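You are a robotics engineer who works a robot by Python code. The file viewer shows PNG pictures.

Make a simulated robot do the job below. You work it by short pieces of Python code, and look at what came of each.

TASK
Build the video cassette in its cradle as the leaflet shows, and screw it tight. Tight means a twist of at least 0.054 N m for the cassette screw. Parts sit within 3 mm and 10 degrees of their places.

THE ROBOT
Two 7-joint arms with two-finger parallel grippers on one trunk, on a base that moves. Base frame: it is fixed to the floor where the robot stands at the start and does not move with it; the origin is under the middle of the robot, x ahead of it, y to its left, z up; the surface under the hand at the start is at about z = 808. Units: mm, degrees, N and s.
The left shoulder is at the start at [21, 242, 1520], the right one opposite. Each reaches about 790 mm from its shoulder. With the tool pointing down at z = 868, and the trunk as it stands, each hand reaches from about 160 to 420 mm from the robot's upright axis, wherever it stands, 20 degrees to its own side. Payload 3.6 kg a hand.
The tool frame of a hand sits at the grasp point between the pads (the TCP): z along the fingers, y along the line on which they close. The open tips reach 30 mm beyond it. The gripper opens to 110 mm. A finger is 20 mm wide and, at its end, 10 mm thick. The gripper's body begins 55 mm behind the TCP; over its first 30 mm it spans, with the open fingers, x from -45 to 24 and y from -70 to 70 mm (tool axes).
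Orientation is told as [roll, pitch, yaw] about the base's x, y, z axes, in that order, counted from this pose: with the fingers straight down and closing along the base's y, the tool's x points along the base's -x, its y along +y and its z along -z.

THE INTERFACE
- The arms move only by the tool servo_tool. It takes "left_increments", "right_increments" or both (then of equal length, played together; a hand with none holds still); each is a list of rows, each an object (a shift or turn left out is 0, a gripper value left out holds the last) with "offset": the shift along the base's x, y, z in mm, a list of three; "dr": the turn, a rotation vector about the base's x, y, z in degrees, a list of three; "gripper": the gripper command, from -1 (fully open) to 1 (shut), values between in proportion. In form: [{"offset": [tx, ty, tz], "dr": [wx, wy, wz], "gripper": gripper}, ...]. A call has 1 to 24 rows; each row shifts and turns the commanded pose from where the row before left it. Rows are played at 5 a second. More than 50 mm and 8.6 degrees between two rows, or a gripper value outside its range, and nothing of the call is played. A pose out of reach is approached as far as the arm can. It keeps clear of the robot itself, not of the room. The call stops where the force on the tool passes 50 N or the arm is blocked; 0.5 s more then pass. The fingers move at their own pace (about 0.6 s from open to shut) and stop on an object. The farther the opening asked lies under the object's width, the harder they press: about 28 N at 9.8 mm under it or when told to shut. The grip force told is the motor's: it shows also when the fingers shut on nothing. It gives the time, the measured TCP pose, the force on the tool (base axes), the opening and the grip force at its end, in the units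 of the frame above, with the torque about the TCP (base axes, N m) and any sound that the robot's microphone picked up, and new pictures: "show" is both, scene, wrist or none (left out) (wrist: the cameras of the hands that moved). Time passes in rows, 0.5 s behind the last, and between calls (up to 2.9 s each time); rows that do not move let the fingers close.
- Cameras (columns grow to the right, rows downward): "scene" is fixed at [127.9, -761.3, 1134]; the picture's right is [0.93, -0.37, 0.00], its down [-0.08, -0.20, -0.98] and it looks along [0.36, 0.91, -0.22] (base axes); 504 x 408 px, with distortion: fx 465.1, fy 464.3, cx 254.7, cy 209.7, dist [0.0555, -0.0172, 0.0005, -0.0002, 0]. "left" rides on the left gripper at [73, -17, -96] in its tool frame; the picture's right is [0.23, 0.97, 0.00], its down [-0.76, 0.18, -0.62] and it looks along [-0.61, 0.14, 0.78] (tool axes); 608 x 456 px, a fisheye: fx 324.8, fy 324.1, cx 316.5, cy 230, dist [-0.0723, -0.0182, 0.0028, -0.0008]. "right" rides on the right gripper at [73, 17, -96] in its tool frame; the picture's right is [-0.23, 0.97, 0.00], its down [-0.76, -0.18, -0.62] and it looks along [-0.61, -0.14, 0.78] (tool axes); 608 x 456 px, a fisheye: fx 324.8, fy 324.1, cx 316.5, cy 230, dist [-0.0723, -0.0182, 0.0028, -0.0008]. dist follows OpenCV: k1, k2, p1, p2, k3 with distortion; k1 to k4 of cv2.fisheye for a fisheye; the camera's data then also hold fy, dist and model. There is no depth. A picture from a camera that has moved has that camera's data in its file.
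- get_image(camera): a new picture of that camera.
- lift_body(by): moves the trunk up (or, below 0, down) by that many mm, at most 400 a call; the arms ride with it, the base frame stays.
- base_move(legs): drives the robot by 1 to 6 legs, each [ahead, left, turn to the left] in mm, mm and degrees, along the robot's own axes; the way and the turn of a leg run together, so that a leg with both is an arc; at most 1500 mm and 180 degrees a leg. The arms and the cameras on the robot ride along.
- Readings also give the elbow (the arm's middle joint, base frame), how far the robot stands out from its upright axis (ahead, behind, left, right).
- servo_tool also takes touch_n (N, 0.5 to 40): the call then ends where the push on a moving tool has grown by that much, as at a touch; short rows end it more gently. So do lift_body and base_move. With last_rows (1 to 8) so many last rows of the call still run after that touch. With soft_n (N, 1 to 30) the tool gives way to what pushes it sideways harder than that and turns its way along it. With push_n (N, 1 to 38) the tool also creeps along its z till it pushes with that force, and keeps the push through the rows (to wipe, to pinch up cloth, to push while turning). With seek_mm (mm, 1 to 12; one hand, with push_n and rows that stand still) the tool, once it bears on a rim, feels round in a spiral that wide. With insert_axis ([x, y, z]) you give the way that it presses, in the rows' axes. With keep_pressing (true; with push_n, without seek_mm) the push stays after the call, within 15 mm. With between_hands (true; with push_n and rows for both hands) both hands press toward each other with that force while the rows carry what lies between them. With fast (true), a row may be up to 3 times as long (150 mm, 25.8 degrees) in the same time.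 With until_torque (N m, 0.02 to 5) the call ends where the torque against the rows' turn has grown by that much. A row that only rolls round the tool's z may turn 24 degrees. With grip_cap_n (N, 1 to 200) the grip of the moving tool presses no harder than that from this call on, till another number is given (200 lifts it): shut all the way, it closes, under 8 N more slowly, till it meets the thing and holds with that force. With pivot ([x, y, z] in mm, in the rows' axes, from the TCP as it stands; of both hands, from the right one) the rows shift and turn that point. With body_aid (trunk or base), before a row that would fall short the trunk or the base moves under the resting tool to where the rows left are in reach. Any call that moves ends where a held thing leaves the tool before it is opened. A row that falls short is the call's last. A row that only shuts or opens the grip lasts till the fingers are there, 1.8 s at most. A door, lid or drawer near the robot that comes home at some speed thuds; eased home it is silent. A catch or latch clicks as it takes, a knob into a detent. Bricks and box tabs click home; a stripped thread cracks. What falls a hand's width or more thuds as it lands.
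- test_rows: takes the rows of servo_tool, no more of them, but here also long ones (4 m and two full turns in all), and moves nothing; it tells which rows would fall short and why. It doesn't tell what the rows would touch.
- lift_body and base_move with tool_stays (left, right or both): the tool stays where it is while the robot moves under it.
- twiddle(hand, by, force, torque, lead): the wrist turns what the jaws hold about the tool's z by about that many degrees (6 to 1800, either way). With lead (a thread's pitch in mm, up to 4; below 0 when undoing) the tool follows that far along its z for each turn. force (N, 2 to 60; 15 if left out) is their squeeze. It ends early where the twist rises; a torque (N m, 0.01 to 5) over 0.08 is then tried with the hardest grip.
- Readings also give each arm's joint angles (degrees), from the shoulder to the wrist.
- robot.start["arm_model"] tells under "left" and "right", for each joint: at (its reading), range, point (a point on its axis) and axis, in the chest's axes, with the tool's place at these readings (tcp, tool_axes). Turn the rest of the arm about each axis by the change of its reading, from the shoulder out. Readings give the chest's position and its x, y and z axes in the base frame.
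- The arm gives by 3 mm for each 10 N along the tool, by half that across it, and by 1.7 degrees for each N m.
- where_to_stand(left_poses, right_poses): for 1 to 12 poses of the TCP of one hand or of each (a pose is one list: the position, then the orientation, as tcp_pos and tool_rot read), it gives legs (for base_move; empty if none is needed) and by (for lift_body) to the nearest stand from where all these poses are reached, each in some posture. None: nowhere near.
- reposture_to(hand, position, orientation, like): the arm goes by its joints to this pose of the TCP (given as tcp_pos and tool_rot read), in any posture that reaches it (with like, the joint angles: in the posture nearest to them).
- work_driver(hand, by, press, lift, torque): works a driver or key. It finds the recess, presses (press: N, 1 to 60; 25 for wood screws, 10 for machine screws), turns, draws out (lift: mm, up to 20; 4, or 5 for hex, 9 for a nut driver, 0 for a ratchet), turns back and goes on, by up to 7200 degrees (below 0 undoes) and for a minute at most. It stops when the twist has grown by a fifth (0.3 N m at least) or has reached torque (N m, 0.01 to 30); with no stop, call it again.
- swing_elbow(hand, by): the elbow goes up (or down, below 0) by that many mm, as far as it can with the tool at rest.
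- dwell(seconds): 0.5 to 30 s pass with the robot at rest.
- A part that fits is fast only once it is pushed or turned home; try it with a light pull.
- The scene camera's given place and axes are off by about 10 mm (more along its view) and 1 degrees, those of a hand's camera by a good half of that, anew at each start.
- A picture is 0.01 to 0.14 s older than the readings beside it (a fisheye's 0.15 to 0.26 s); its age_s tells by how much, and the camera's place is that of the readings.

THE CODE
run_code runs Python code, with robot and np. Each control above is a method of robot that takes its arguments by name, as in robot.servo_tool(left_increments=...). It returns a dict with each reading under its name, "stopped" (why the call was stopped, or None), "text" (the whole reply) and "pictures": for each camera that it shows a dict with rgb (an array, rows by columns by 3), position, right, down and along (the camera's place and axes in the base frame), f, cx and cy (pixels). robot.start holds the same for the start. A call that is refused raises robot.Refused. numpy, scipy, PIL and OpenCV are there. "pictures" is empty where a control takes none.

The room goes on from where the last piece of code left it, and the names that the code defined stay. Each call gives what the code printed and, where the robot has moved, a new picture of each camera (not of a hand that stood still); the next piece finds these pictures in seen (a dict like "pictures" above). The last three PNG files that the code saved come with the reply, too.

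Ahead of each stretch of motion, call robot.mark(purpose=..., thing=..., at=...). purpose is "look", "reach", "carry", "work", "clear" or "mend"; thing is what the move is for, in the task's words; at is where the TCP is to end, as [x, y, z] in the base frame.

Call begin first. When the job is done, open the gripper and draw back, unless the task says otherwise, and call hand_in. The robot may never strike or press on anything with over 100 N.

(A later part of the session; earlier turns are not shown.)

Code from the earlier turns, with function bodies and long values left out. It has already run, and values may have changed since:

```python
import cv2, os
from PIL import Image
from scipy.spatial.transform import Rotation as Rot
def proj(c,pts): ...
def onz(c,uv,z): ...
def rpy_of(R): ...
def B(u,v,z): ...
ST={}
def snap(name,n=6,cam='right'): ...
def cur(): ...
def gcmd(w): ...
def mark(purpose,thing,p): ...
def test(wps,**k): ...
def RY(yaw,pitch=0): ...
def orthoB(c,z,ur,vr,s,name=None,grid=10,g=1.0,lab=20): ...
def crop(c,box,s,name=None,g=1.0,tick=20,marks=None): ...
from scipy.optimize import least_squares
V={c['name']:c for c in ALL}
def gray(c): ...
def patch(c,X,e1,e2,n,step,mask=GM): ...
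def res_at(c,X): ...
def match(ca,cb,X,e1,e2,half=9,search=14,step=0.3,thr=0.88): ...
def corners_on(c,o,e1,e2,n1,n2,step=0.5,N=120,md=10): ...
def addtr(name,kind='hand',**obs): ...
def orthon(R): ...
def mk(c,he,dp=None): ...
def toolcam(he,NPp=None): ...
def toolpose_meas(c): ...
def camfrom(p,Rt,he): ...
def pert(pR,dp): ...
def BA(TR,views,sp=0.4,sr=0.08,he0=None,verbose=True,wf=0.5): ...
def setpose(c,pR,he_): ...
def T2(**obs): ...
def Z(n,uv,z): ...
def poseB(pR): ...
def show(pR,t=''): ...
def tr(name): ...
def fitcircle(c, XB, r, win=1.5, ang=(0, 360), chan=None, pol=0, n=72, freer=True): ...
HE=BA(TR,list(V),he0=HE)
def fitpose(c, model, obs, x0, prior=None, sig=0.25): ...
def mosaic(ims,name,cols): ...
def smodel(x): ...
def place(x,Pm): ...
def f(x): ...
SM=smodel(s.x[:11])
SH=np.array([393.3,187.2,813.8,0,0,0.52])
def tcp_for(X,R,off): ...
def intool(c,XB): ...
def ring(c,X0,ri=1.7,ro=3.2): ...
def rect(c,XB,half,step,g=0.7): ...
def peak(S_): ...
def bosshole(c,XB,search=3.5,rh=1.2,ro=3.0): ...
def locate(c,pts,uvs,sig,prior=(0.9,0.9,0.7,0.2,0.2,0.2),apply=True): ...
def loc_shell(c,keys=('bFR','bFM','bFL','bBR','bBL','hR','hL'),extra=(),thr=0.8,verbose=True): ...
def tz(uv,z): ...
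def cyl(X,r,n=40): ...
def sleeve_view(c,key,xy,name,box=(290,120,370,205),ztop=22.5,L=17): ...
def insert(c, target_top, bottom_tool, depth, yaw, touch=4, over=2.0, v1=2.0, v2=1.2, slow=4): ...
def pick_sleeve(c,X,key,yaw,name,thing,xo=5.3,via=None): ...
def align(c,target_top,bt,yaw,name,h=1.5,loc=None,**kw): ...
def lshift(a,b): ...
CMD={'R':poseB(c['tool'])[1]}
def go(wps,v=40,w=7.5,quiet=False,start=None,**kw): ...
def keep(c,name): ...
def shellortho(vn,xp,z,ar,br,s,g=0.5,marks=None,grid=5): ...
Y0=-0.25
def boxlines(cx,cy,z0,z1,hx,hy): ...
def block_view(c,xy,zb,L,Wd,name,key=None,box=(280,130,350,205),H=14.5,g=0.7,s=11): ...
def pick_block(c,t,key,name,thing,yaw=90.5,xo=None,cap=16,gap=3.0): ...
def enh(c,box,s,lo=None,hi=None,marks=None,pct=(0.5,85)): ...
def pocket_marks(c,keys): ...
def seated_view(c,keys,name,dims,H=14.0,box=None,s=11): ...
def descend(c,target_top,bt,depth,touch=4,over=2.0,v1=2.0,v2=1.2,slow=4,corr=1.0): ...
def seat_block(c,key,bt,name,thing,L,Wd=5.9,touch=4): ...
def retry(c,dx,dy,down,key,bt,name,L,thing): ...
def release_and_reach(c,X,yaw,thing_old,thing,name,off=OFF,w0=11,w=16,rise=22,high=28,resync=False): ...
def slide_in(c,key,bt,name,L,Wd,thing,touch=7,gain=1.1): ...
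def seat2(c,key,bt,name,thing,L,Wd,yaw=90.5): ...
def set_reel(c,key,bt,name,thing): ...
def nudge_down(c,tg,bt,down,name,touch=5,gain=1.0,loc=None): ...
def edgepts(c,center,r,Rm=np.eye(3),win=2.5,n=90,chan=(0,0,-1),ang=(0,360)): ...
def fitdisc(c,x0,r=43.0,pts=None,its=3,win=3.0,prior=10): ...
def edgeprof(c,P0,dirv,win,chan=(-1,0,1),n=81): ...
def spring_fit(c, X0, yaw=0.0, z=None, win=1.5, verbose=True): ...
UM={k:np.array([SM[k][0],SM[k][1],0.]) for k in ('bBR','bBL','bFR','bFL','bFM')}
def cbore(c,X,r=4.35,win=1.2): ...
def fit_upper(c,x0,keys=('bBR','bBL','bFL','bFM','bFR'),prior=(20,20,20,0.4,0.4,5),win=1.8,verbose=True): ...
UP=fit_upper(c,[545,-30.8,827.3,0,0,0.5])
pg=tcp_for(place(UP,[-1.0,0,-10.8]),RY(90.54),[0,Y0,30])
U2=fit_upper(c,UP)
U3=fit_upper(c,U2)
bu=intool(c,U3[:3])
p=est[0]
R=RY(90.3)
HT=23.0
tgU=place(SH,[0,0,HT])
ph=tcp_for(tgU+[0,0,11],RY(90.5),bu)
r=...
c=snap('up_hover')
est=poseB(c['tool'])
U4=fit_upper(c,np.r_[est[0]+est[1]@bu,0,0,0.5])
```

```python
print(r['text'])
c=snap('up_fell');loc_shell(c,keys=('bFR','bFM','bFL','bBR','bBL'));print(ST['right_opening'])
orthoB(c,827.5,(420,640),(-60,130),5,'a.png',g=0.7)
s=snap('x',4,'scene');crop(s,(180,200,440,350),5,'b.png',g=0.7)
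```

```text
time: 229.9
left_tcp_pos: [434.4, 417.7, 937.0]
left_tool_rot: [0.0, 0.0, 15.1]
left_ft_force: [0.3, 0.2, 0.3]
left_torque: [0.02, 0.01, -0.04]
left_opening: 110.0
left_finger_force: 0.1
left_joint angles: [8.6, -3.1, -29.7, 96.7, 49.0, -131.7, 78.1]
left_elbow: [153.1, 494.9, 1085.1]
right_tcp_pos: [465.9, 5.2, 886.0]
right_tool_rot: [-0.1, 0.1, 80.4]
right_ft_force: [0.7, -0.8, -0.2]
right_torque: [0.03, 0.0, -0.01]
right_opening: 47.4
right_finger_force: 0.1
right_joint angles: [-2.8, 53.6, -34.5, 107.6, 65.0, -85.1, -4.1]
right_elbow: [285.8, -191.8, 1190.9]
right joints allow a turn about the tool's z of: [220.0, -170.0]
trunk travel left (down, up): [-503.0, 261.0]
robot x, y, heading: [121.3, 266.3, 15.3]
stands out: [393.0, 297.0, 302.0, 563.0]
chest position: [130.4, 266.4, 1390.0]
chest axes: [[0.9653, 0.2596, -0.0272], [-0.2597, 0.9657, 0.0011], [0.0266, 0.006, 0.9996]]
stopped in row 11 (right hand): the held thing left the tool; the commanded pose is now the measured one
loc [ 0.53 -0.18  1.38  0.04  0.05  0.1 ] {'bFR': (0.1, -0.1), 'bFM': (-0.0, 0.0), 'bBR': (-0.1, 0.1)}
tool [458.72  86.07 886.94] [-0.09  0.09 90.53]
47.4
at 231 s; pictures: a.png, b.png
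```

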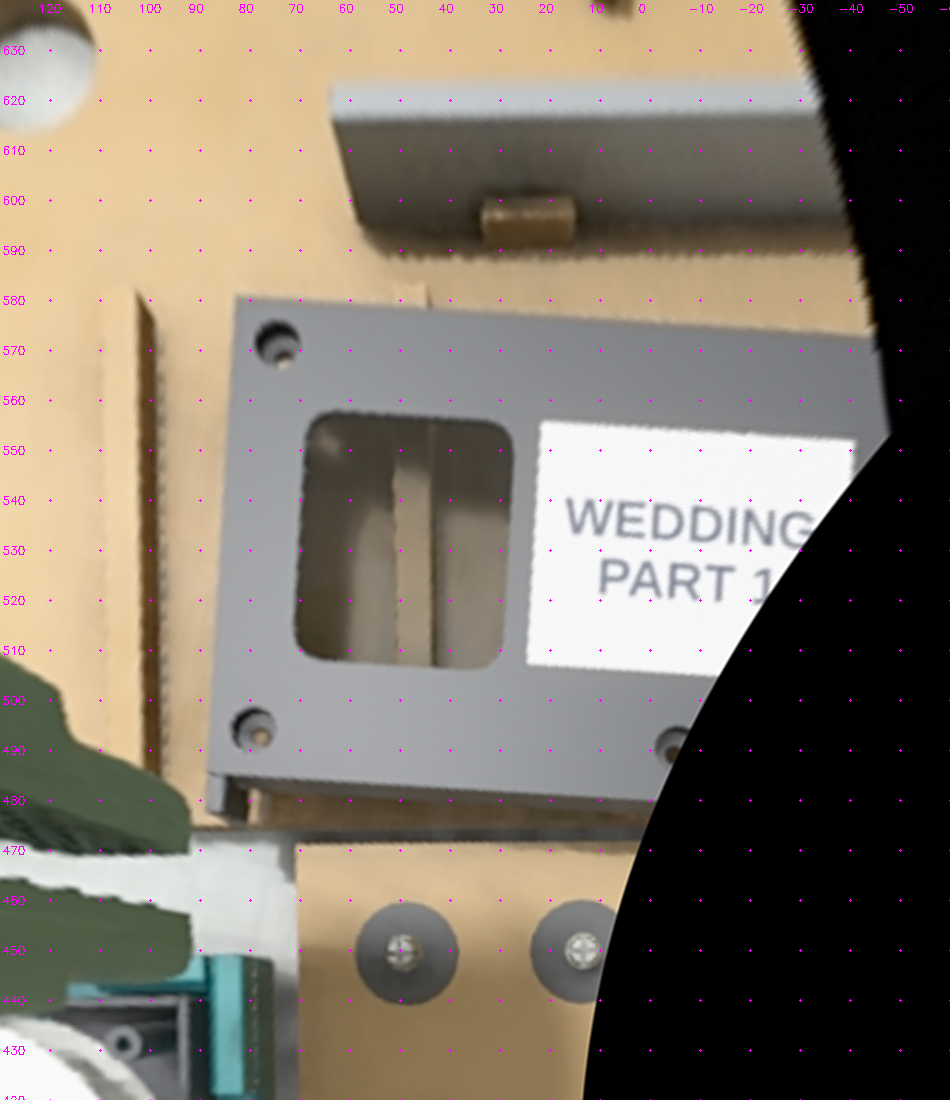

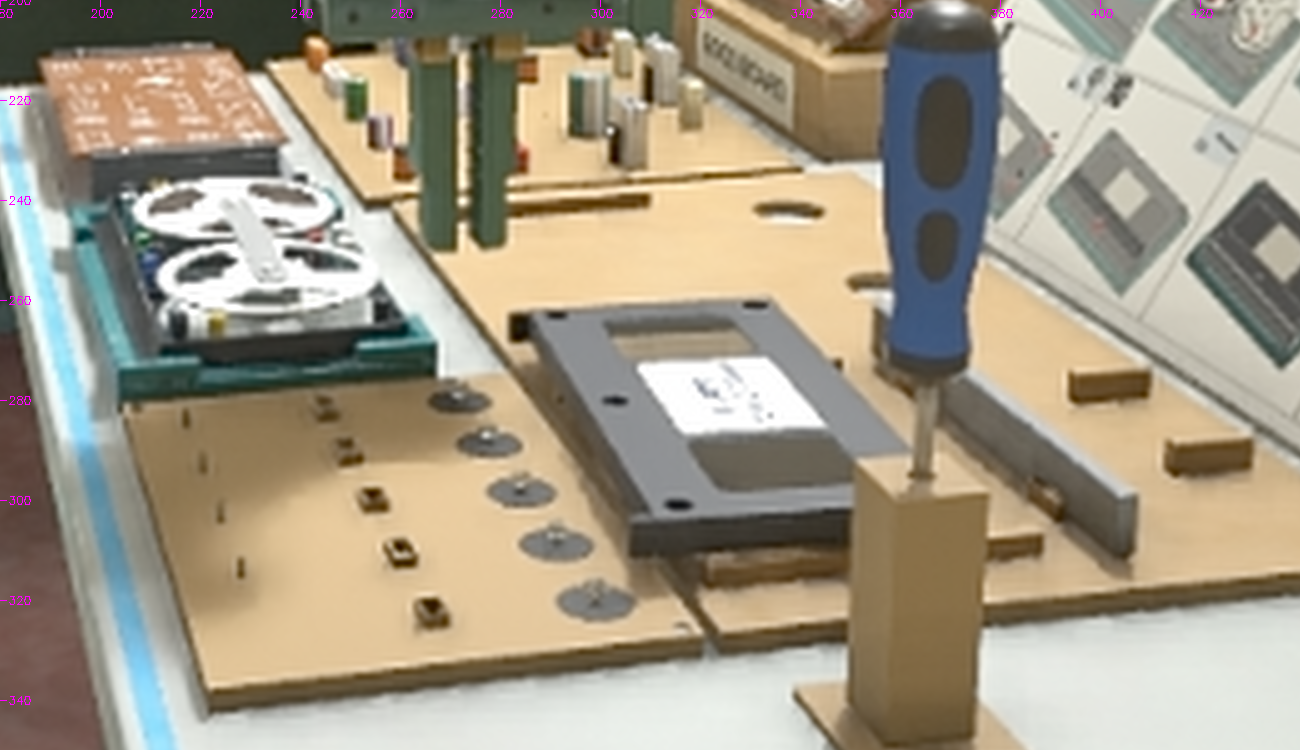

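```python
c=V['up_fell'];est=poseB(c['tool'])
UP=fit_upper(c,[528.8,-7.6,827.5,0,0,-3.5],keys=('bBL','bFL','bFM'),win=2.0)
R=RY(90+UP[5]-0.2);pt=tcp_for(place(UP,[-1,0,8]),R,[0,Y0,30]);print(pt);mark('mend','upper shell',pt-[0,0,19])
CMD['R']=poseB(toolpose_meas(c))[1]
r=go([dict(p=pt+[-14,18,16],R=R,g=gcmd(104),v=26),dict(p=pt+[-2,3,7],v=16),dict(p=pt+[0,0,1.5],v=6),dict(p=pt,v=2),dict(n=1)],start=est,grip_cap_n=200)
c=snap('up_pre2');est=poseB(c['tool']);show(est)
UP=fit_upper(c,UP,prior=(20,20,20,3,3,5),win=2.2);print(intool(c,place(UP,[-1,0,0])))
crop(c,(0,0,608,456),2,'a.png',g=0.7)
```

```text
upper [527.95  -7.86 828.62   0.    -0.    -3.42] {'bBL': (np.float64(4.37), 0.17), 'bFL': (np.float64(4.45), 0.09)} {'bBL': [-0.0, -0.0], 'bFL': [0.0, 0.0]}
[526.699  -7.783 866.617]
stop None | t 233.1 | R [525.1  -8.4 867. ] [ 0.2  0.2 76.5] F [0.3, -0.1, 0.7] open 104.6 grip 0.1 q [ -1.  58. -30.  89.  74. -72. -25.]
 [526.36  -6.74 867.05] [ 0.16  0.1  86.47]
upper [527.31  -7.17 828.38   0.03  -0.13  -3.72] {'bBR': (np.float64(4.58), 0.05), 'bBL': (np.float64(4.21), 0.13), 'bFL': (np.float64(4.41), 0.15), 'bFM': (np.float64(4.53), 0.11)} {'bBR': [-0.01, -0.12], 'bBL': [0.22, 0.02], 'bFL': [-0.07, 0.01], 'bFM': [-0.12, 0.07]}
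[ 0.29  -0.078 38.678]
at 233 s; pictures: scene, right, a.png
```

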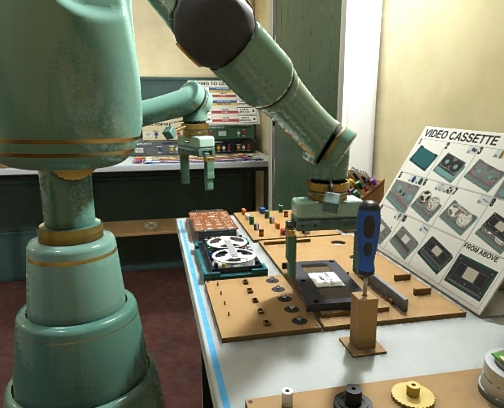

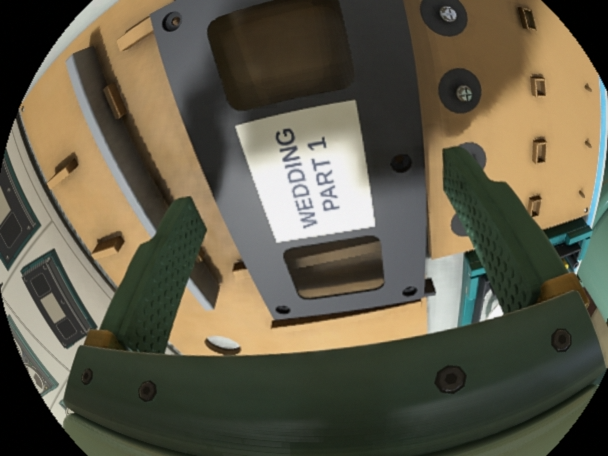

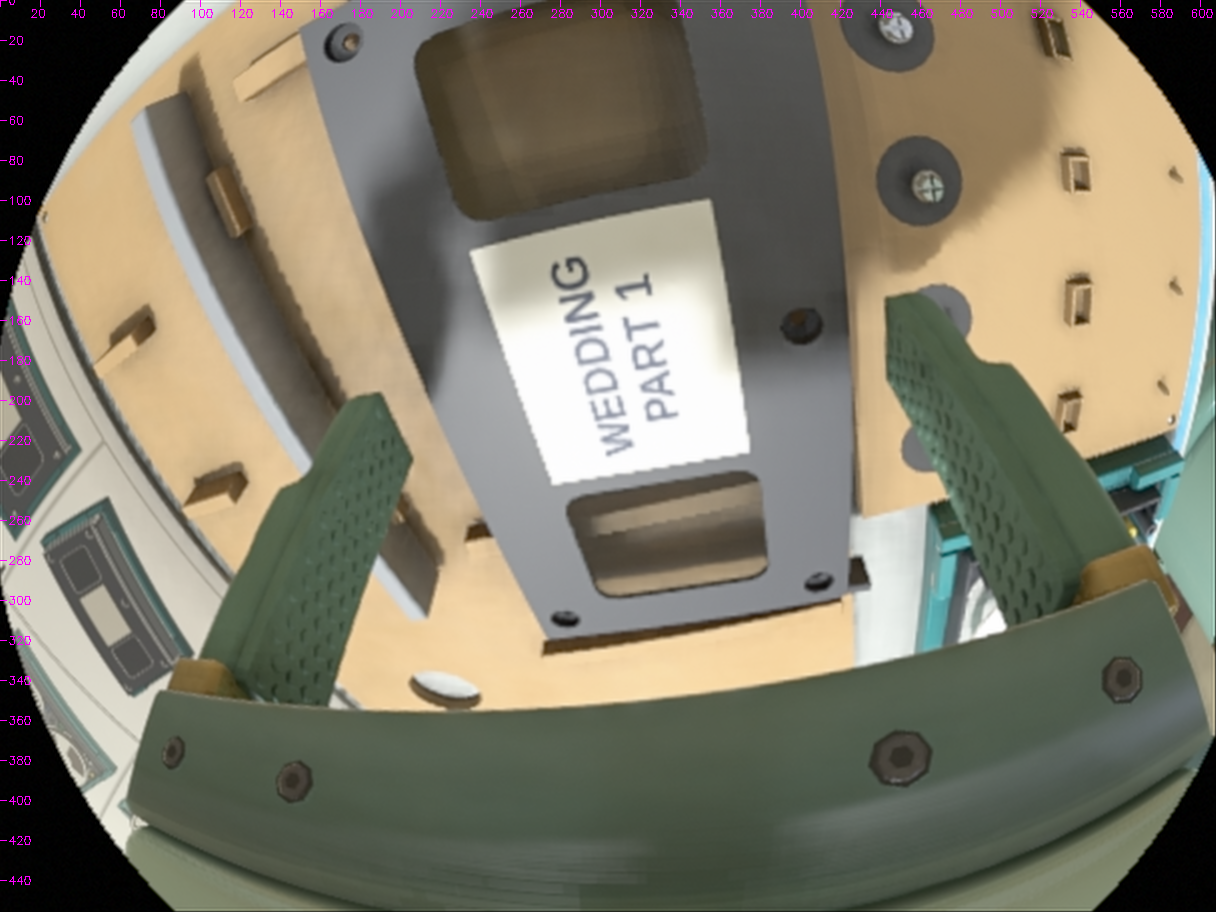

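```python
c=V['up_pre2'];est=poseB(c['tool']);R=RY(90+UP[5]-0.1)
pg=tcp_for(place(UP,[-1.0,0,-11.8]),RY(90+UP[5]),[0,Y0,30]);print(pg);mark('mend','upper shell',pg)
r=go([dict(p=pg+[0,0,15],R=R,v=6),dict(p=pg+[0,0,3],v=6),dict(p=pg,v=2),dict(n=1),dict(g=1.0),dict(n=2)],start=est)
c=snap('up_grip2');est=poseB(c['tool']);U3=fit_upper(c,UP,prior=(20,20,20,3,3,5));bu=intool(c,U3[:3]);print(bu,'yaw in hand',U3[5]-(rpy_of(est[1])[2]-90))
p=est[0]
r=go([dict(p=p+[0,0,2],v=2),dict(p=p+[0,0,6],v=3),dict(n=2)],start=est)
c=snap('up_lift2');est=poseB(c['tool']);U3=fit_upper(c,np.r_[est[0]+est[1]@bu,U3[3:]],prior=(20,20,20,3,3,5));print(intool(c,U3[:3]),ST.get('right_mean force'),ST['right_torque'])
print(V['up_grip2']['ulm'],c['ulm'])
crop(c,(0,0,608,456),2,'a.png',g=0.7)
```

```text
[526.087  -7.082 846.576]
stop None | t 235.3 | R [527.1  -8.  846.6] [ 0.1  0.  76. ] F [0.2, 0.0, -0.3] open 94.2 grip 28.1 q [ -0.  55. -31.  84.  72. -70. -28.]
upper [527.78  -6.8  829.     0.08   0.    -3.73] {'bBR': (np.float64(4.57), 0.05), 'bBL': (np.float64(4.16), 0.16), 'bFL': (np.float64(4.24), 0.14), 'bFM': (np.float64(4.53), 0.1)} {'bBR': [-0.03, -0.1], 'bBL': [0.3, 0.01], 'bFL': [-0.16, 0.05], 'bFM': [-0.08, 0.02]}
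[ 0.1   -1.079 17.099] yaw in hand 0.26636875940087323
stop None | t 236.7 | R [525.   -8.7 852. ] [ 0.1  0.  76. ] F [1.4, -0.9, -0.3] open 94.2 grip 27.7 q [ -1.  56. -31.  86.  73. -71. -27.]
upper [526.14  -7.45 835.11   0.06  -0.01  -3.78] {'bBR': (np.float64(4.57), 0.05), 'bBL': (np.float64(4.14), 0.15), 'bFL': (np.float64(4.25), 0.17), 'bFM': (np.float64(4.54), 0.1)} {'bBR': [-0.04, -0.1], 'bBL': [0.36, 0.01], 'bFL': [-0.22, 0.07], 'bFM': [-0.06, 0.0]}
[ 0.105 -1.062 17.072] [-0.14, 0.68, -0.19] [0.0, -0.03, 0.03]
{'bBR': array([144.545,  27.559]), 'bBL': array([281.082, 338.605]), 'bFL': array([417.096, 319.714]), 'bFM': array([413.299, 189.526])} {'bBR': array([144.544,  27.521]), 'bBL': array([281.038, 338.654]), 'bFL': array([417.183, 319.706]), 'bFM': array([413.335, 189.561])}
at 237 s; pictures: scene, right, a.png
```

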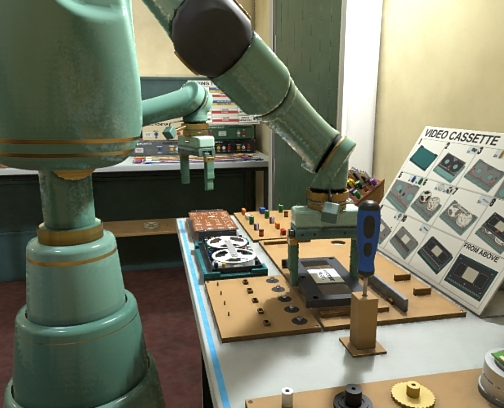

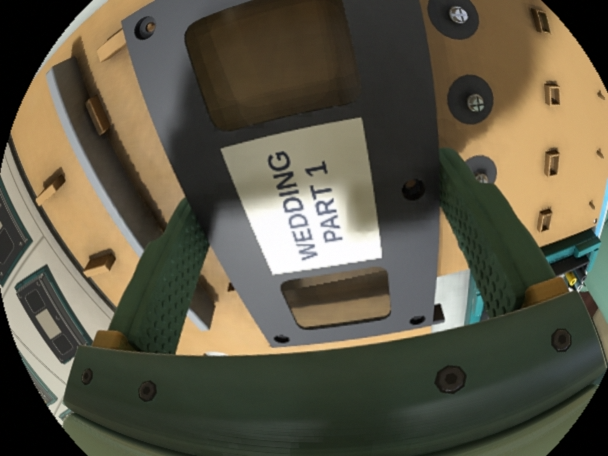

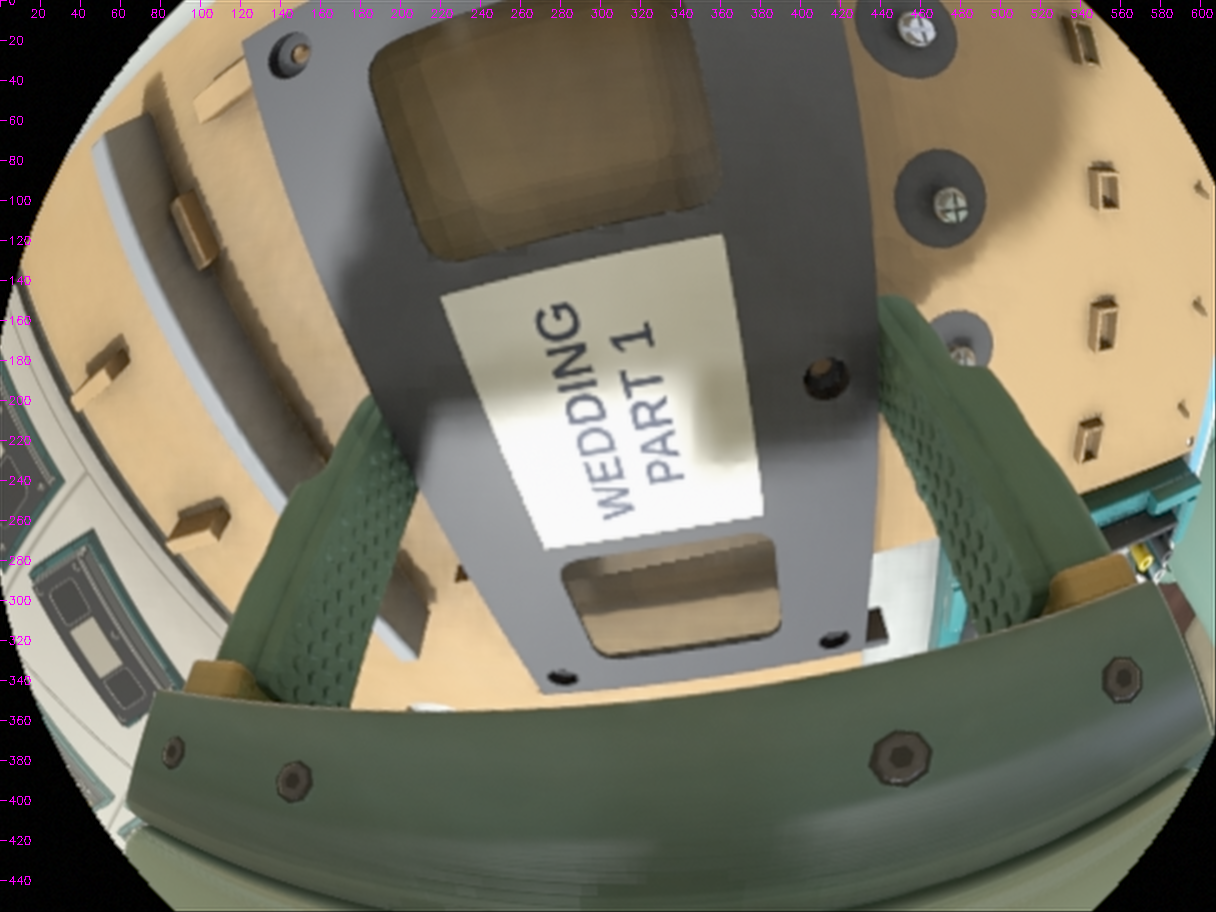

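```python
c=V['up_lift2'];est=poseB(c['tool']);p=est[0];bu=intool(c,U3[:3]);R=RY(90.05)
ph=tcp_for(tgU+[0,0,11],RY(90.27),bu);print(ph);mark('carry','upper shell',ph)
d=np.r_[(ph-p)[:2],0];d/=np.linalg.norm(d);ZT=873.5
def at(q,z): return np.r_[q[:2],z]
r=go([dict(p=at(p+3*d,p[2]+8),v=10),dict(p=at(p+13*d,p[2]+16),v=15),dict(p=at(p+30*d,ZT),v=20),dict(p=at(ph-22*d,ZT),R=R,v=24),dict(p=at(ph-8*d,ZT-1),v=16),dict(p=at(ph-1.5*d,ZT-3.5),v=9),dict(p=ph+[0,0,1.5],v=5),dict(p=ph,v=2),dict(n=1)],start=est)
c=snap('up_hover');est=poseB(c['tool']);show(est);U4=fit_upper(c,np.r_[est[0]+est[1]@bu,0,0,0.5],prior=(20,20,20,3,3,5));print(intool(c,U4[:3]))
crop(c,(0,0,608,456),2,'a.png',g=0.7)
```

```text
[392.238 187.3   864.872]
stop None | t 240.3 | R [390.9 185.8 863.8] [-0.2 -0.1 79.6] F [0.7, -0.1, 0.4] open 94.2 grip 28.0 q [ -1.  37. -43. 108.  54. -96.  10.]
 [391.13 187.25 864.78] [-0.21 -0.15 89.66]
upper [392.28 187.15 847.71   0.21  -0.31   0.01] {'bBR': (np.float64(4.48), 0.08), 'bBL': (np.float64(4.31), 0.17), 'bFL': (np.float64(4.32), 0.15), 'bFM': (np.float64(4.59), 0.09)} {'bBR': [-0.02, -0.05], 'bBL': [0.15, 0.01], 'bFL': [-0.09, 0.03], 'bFM': [-0.04, 0.01]}
[ 0.14  -1.089 17.073]
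at 240 s; pictures: scene, right, a.png
```

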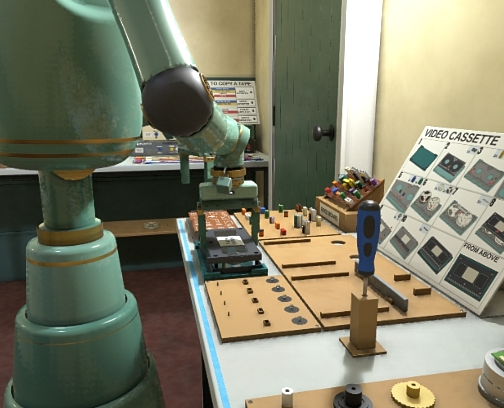

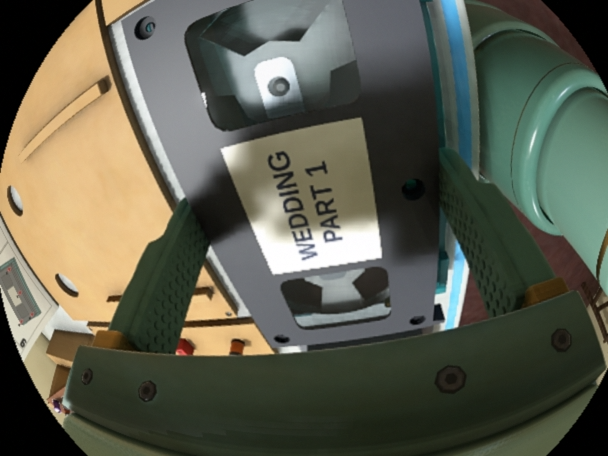

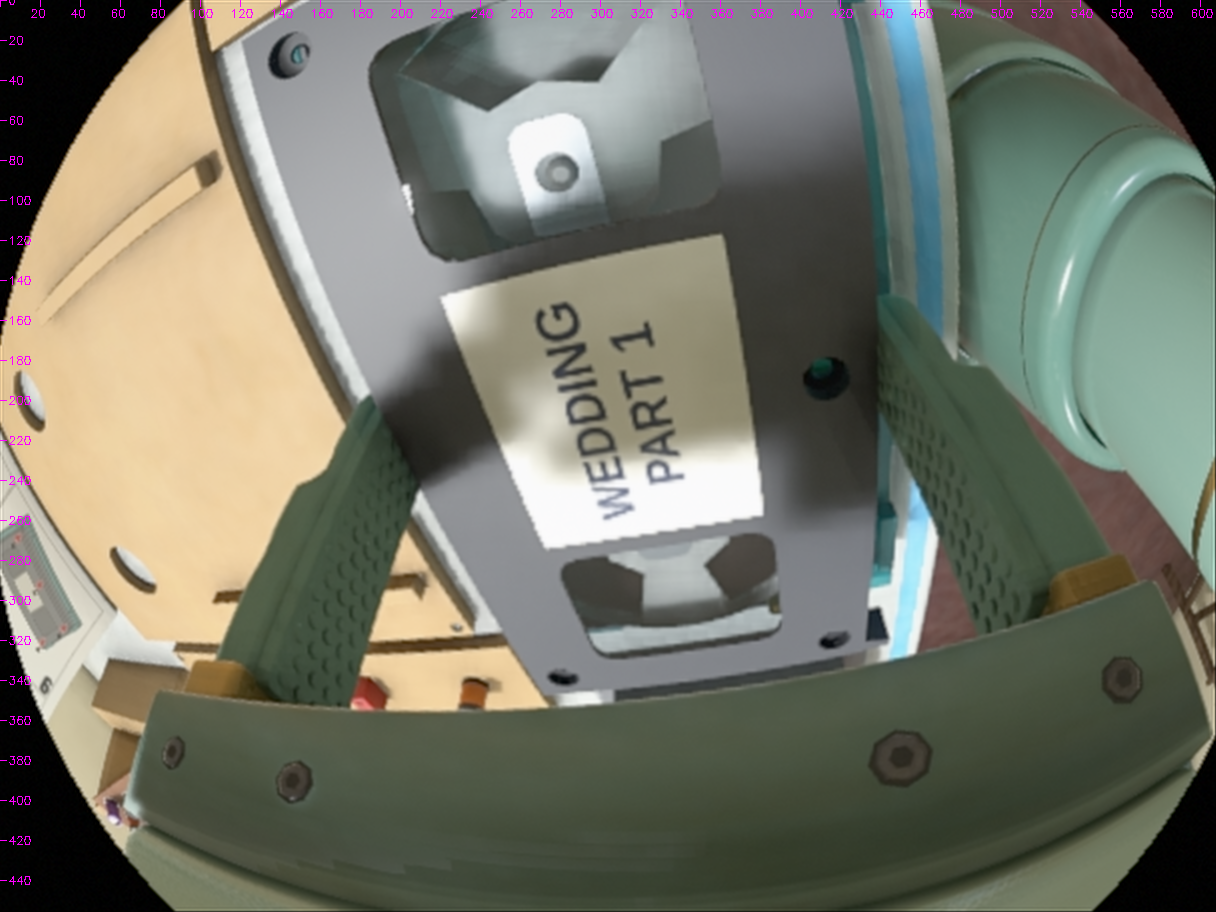

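```python
def lnorm(c,s1=0.8,s2=5):
    f=np.log(np.asarray(c['f32'],np.float32)+12);f=cv2.GaussianBlur(f,(0,0),s1);h=f-cv2.GaussianBlur(f,(0,0),s2)
    sd=np.sqrt(cv2.GaussianBlur((h**2).mean(2),(0,0),s2)+0.04**2);return h/sd[...,None]
def direct(c,ref,polys,prior=(0.9,0.9,0.7,0.2,0.2,0.2),apply=True,extra=(),wgt=0.25,name=None):
    # polys: (polygon in ref pixels, plane z)
    Xs=[];uv=[];A=lnorm(ref)
    for pl,z in polys:
        m=np.zeros(A.shape[:2],np.uint8);cv2.fillPoly(m,[np.array(pl,np.int32)],1)
        gm=np.hypot(*np.gradient(A.mean(2)));ys,xs=np.nonzero((m>0)&(gm>0.12))
        for x,y in list(zip(xs,ys))[::2]: Xs.append(onz(ref,(x,y),z));uv.append((x,y))
    Xs=np.array(Xs);uv=np.array(uv);M=toolpose_meas(c);x=np.zeros(6)
    for s1 in (2.0,0.8):
        A=lnorm(ref,s1);Bm=lnorm(c,s1);a=A[uv[:,1],uv[:,0]]
        from scipy.ndimage import map_coordinates
        def f(x):
            cc=camfrom(*pert(M,x),HE);q=proj(cc,Xs);b=np.stack([map_coordinates(Bm[...,k],[q[:,1],q[:,0]],order=1,mode='nearest') for k in range(3)],1)
            ex=[(proj(cc,B(*X))-q_)/s_ for X,q_,s_ in extra]
            return np.r_[((b-a)/0.3).mean(1)*wgt,x/np.array(prior),np.ravel(ex)]
        s=least_squares(f,x,loss='soft_l1',f_scale=0.5,diff_step=None,x_scale=prior,jac='3-point');x=s.x
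    if apply: setpose(c,pert(M,x),HE)
    print('direct',np.round(x,2),len(Xs),'rms',round(float(np.sqrt(np.mean((s.fun[:len(Xs)]/wgt*0.3)**2))),2));show(poseB(c['tool']),'tool')
    if name:
        im=np.array(c['rgb']).copy();q=proj(c,Xs).round().astype(int);ok=(q[:,0]>=0)&(q[:,0]<608)&(q[:,1]>=0)&(q[:,1]<456);im[q[ok,1],q[ok,0]]=(255,0,0);Image.fromarray(cv2.resize(im,None,fx=2,fy=2,interpolation=cv2.INTER_NEAREST)).save(name)
    return x
a=crop(V['sp_in'],(0,0,608,456),2,'b.png',g=0.7)
```

```text
at 240 s; pictures: b.png
```

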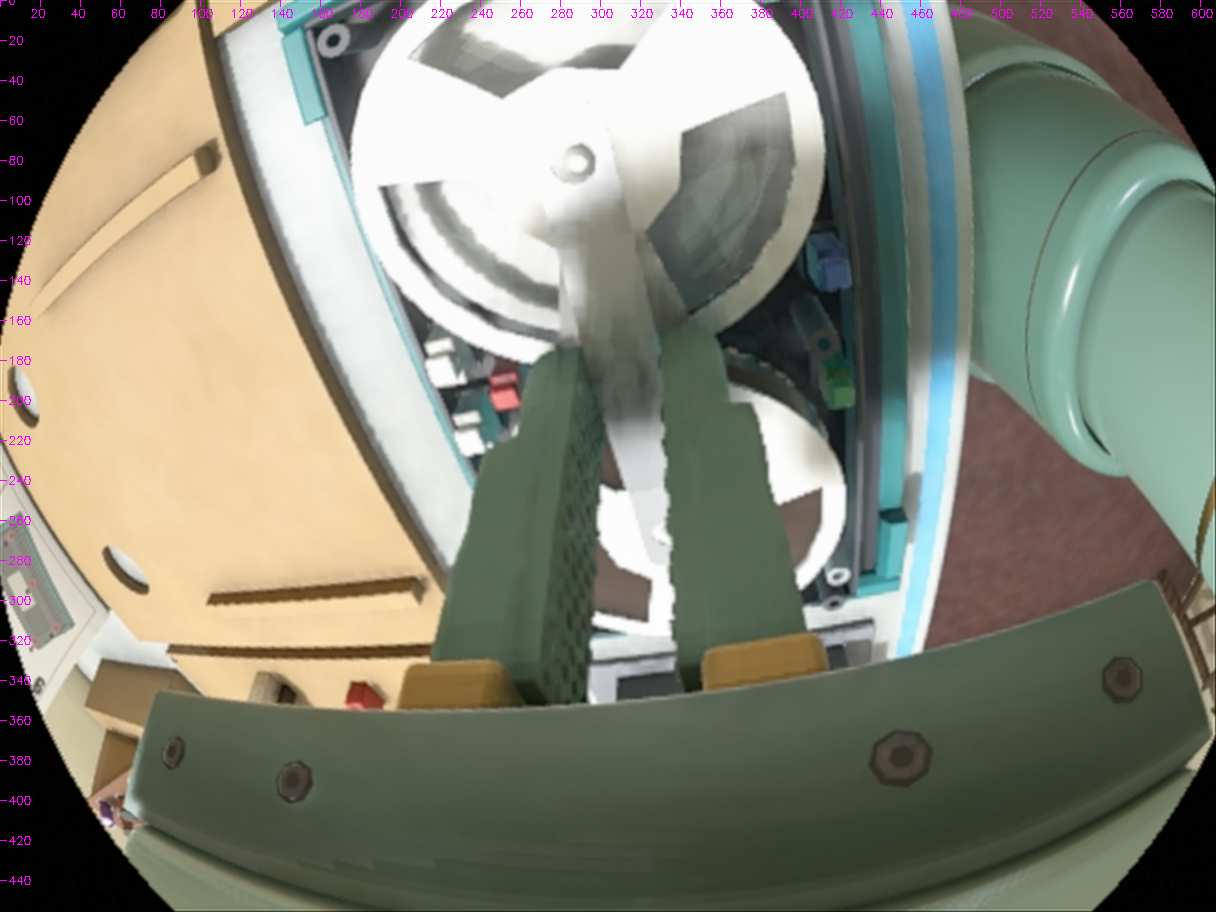

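```python
POL=[([(88,25),(104,25),(118,70),(150,160),(160,190),(140,190),(112,100),(30,155),(25,140),(92,66)],811),
     ([(8,178),(22,178),(30,216),(10,216)],807),([(48,268),(80,268),(80,300),(48,300)],807),
     ([(98,290),(114,290),(114,304),(98,304)],811),([(185,283),(216,283),(216,304),(185,304)],811),([(70,318),(100,318),(100,332),(70,332)],805),([(185,318),(212,318),(212,332),(185,332)],805),
     ([(448,10),(468,10),(478,60),(481,130),(458,130),(455,60)],802),([(444,250),(456,250),(456,297),(444,297)],820),([(450,300),(468,270),(470,280),(462,325),(450,325)],802)]
def loc_up(c,name=None,ref='sp_in',usepin=True):
    ex=[]
    if usepin:
        Xp=np.array([395.24,142.02,832.5]);Y,rr,e=fitcircle(c,Xp,3.85,1.8,chan=(1,1,1),pol=1);print('spring hole',np.round(Y-Xp,2),round(rr,2),round(e,2))
    x=direct(c,V[ref],POL,name=name)
    if usepin:
        Y,rr,e=fitcircle(c,Xp,3.85,1.5,chan=(1,1,1),pol=1);print('spring hole after',np.round(Y-Xp,2),round(rr,2),round(e,2))
    return x
# check of the method on views that were located by the bosses
for k in ('sp_hover','sp_done'):
    cc=dict(V[k]);show(poseB(cc['tool']),k);direct(cc,V['sp_in'],POL)
c=V['up_hover'];loc_up(c,'a.png');est=poseB(c['tool'])
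U4=fit_upper(c,np.r_[est[0]+est[1]@bu,0,0,0.0],prior=(20,20,20,3,3,5));print('err',np.round(tgU-U4[:3],2),'yaw err',SH[5]-U4[5])
```

```text
sp_hover [393.33 186.98 867.17] [ 0.07  0.15 90.44]
direct [ 0.38 -0.03  0.32  0.07 -0.05  0.11] 3568 rms 0.14
tool [393.4  186.8  867.04] [ 0.07  0.05 90.44]
sp_done [394.43 187.8  874.64] [ 0.01  0.02 90.5 ]
direct [ 0.87  0.92 -1.57  0.02 -0.08  0.07] 3568 rms 0.51
tool [394.44 187.84 874.4 ] [-0.05  0.02 90.4 ]
spring hole [-0.35  1.41  0.  ] 3.85 0.07
direct [ 0.95 -0.32  0.84  0.02 -0.    0.07] 3568 rms 0.31
tool [391.43 185.71 864.93] [-0.2  -0.17 89.72]
spring hole after [ 0.02 -0.1   0.  ] 3.86 0.07
upper [392.58 185.61 847.87   0.22  -0.28   0.09] {'bBR': (np.float64(4.47), 0.08), 'bBL': (np.float64(4.31), 0.17), 'bFL': (np.float64(4.32), 0.14), 'bFM': (np.float64(4.59), 0.09)} {'bBR': [-0.02, -0.04], 'bBL': [0.16, 0.0], 'bFL': [-0.12, 0.05], 'bFM': [-0.02, -0.01]}
err [  0.72   1.59 -11.07] yaw err 0.4326190137860012
at 240 s; pictures: a.png
```

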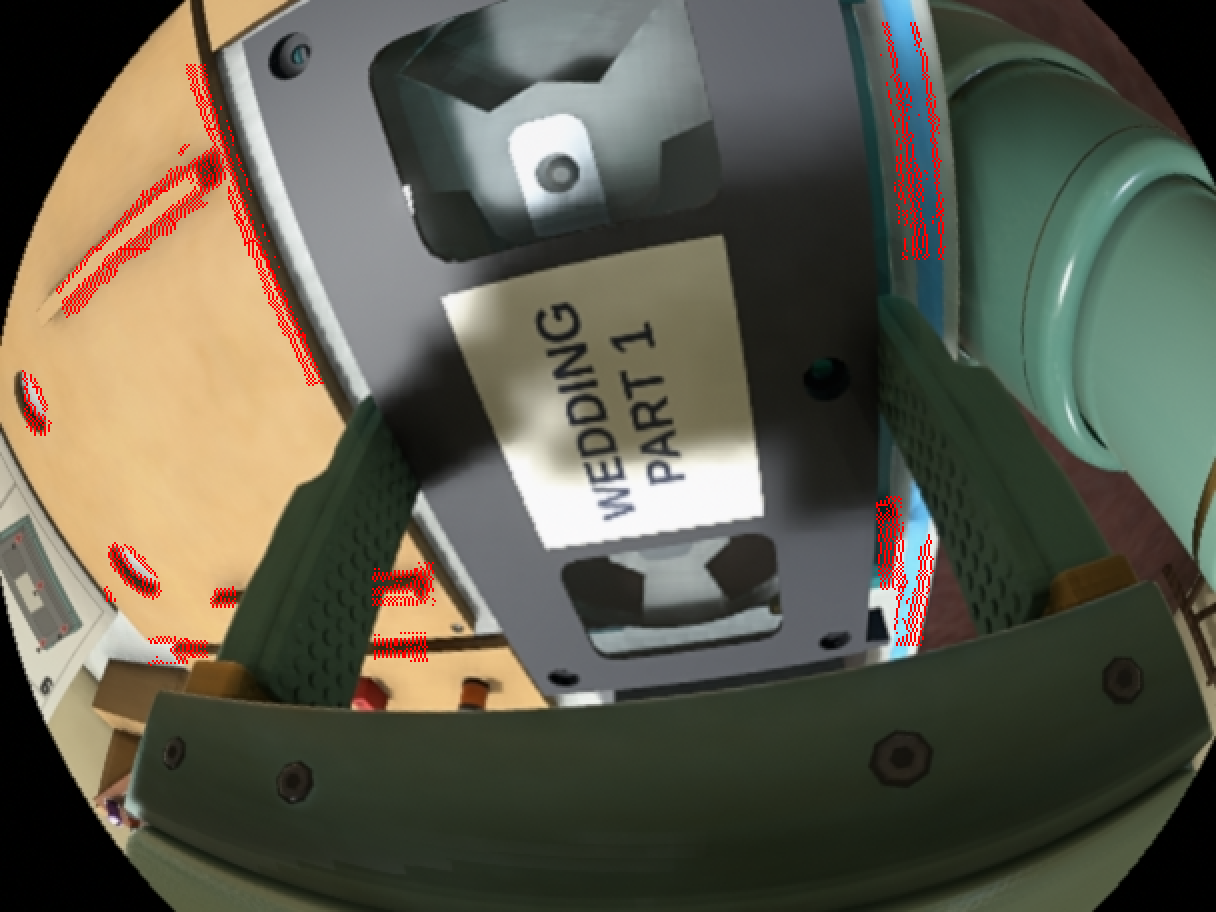

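```python
def upper_move(c,U,h,touch=5,final=False,gain=1.0):
    est=poseB(c['tool']);dR=Rot.from_euler('xyz',[0,0,SH[5]],degrees=True).as_matrix()@Rot.from_euler('xyz',U[3:],degrees=True).as_matrix().T
    b=intool(c,U[:3]);p1=tcp_for(tgU+[0,0,h],dR@est[1],b);p1[:2]=est[0][:2]+(p1-est[0])[:2]*gain;R=dR@CMD['R'];mark('carry','upper shell',p1)
    z0=est[0][2]
    w=[dict(p=np.r_[p1[:2],z0-min(1.5,max(0,z0-p1[2]-2.5))],R=R,n=2)]
    w+=[dict(p=p1,v=0.8)] if final else [dict(p=p1+[0,0,1],v=2),dict(p=p1,v=1),dict(n=1)]
    return go(w,start=est,touch_n=touch)
def upper_look(name):
    c=snap(name);loc_up(c);est=poseB(c['tool'])
    U=fit_upper(c,np.r_[est[0]+est[1]@bu,0,0,0.5],prior=(20,20,20,3,3,5));print('err',np.round(tgU-U[:3],2),'yaw err',round(SH[5]-U[5],2),'in tool',np.round(intool(c,U[:3]),2),ST['right_ft_force'],ST['right_torque']);return c,U
r=upper_move(V['up_hover'],U4,3.2)
c,U5=upper_look('up_h2')
crop(c,(0,0,608,456),2,'a.png',g=0.7)
```

```text
stop None | t 242.0 | R [392.7 186.9 855.2] [ 0.4  0.2 80.1] F [-0.1, -0.1, -0.9] open 94.2 grip 28.1 q [  0.  36. -43. 106.  54. -96.   9.]
spring hole [-0.64  1.28  0.  ] 3.82 0.06
direct [ 1.06 -0.3   2.23  0.04 -0.14  0.05] 3568 rms 0.27
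tool [393.55 187.62 857.32] [ 0.27  0.13 90.2 ]
spring hole after [0.08 0.08 0.  ] 3.86 0.05
upper [394.56 187.46 840.23  -0.03   0.15   0.53] {'bBR': (np.float64(4.49), 0.09), 'bBL': (np.float64(4.24), 0.17), 'bFL': (np.float64(4.33), 0.13), 'bFM': (np.float64(4.56), 0.11)} {'bBR': [-0.03, -0.01], 'bBL': [0.24, -0.01], 'bFL': [-0.29, 0.12], 'bFM': [0.05, -0.09]}
err [-1.26 -0.26 -3.43] yaw err -0.01 in tool [ 0.13 -1.08 17.09] [-0.1, -0.1, -0.9] [-0.01, 0.01, -0.03]
at 242 s; pictures: scene, right, a.png
```

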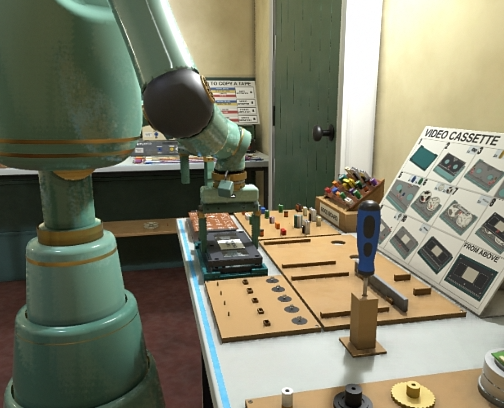

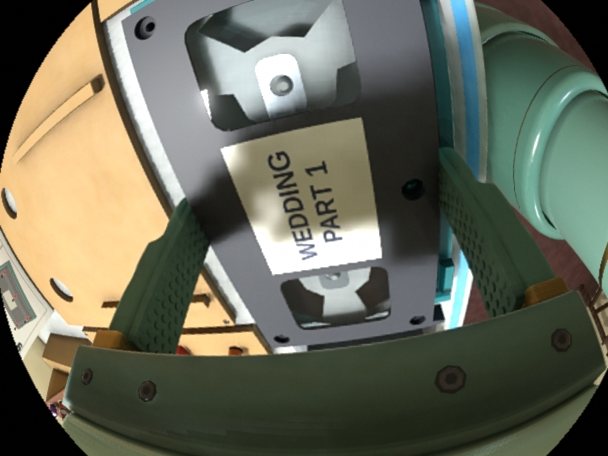

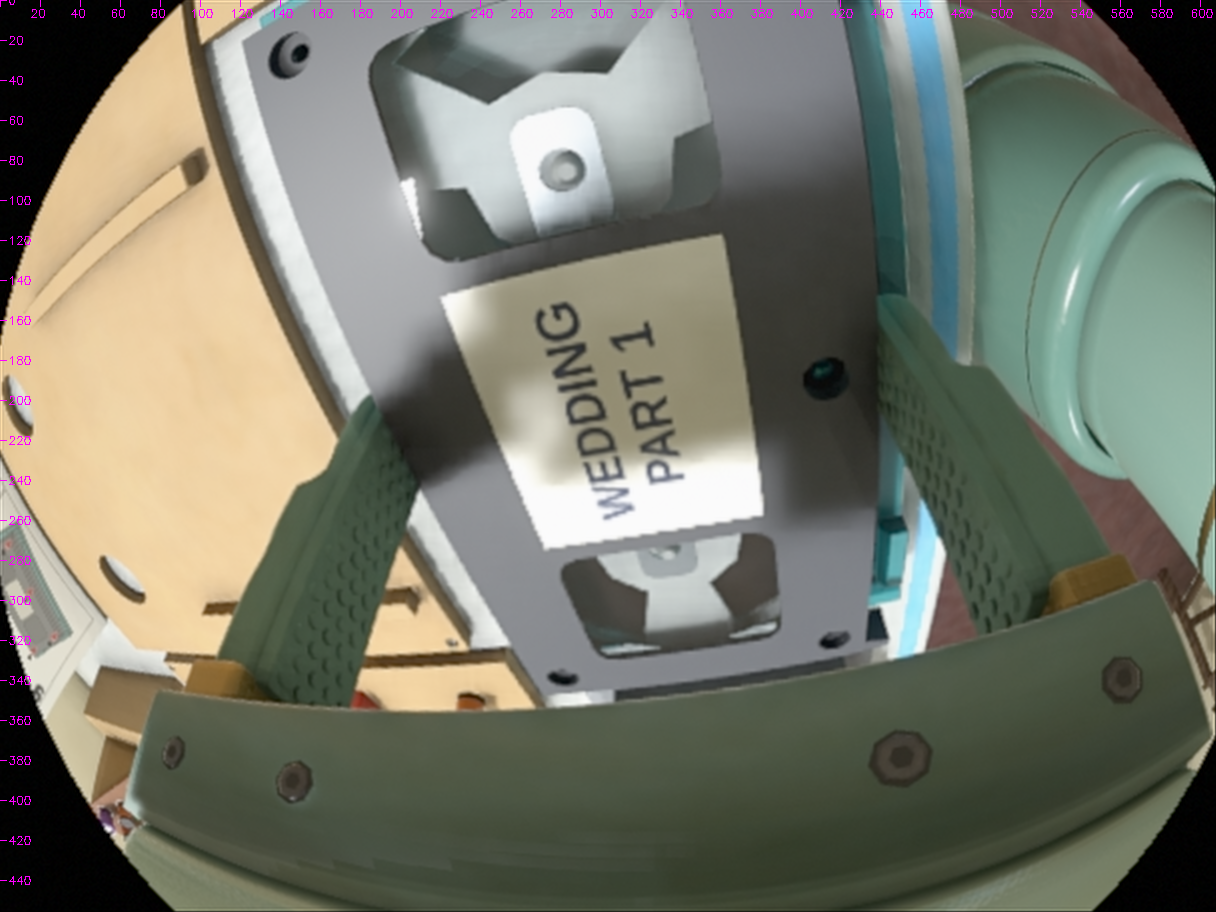

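```python
r=upper_move(V['up_h2'],U5,-2.5,touch=5,final=True,gain=0.75)
c,U6=upper_look('up_in')
crop(c,(0,0,608,456),2,'a.png',g=0.7)
s=snap('x',4,'scene');crop(s,(180,200,300,300),8,'b.png',g=0.6)
```

```text
stop stopped in row 7 (right hand): the force on the tool changed by as much as was asked; the commanded pose now lies on the row's line, as far along as the tool got | t 243.9 | R [391.2 186.4 854.3] [ 0.2  0.2 80.2] F [0.5, 0.0, 1.3] open 94.2 grip 27.8 q [  0.  36. -43. 106.  54. -95.   9.]
spring hole [0.06 0.81 0.  ] 3.87 0.05
direct [ 1.37  0.36  1.41 -0.09  0.04  0.07] 3568 rms 0.32
tool [393.3  187.38 854.89] [ 0.23  0.28 90.22]
spring hole after [0.83 0.12 0.  ] 3.9 0.05
upper [394.38 187.13 837.91  -0.22   0.06   0.6 ] {'bBR': (np.float64(4.34), 0.12), 'bBL': (np.float64(4.25), 0.18), 'bFL': (np.float64(4.32), 0.14), 'bFM': (np.float64(4.58), 0.08)} {'bBR': [-0.03, -0.03], 'bBL': [0.2, -0.0], 'bFL': [-0.19, 0.08], 'bFM': [0.01, -0.04]}
err [-1.08  0.07 -1.11] yaw err -0.08 in tool [ 0.17 -1.15 16.98] [0.5, 0.0, 1.3] [0.01, 0.01, -0.02]
at 244 s; pictures: scene, a.png, b.png
```

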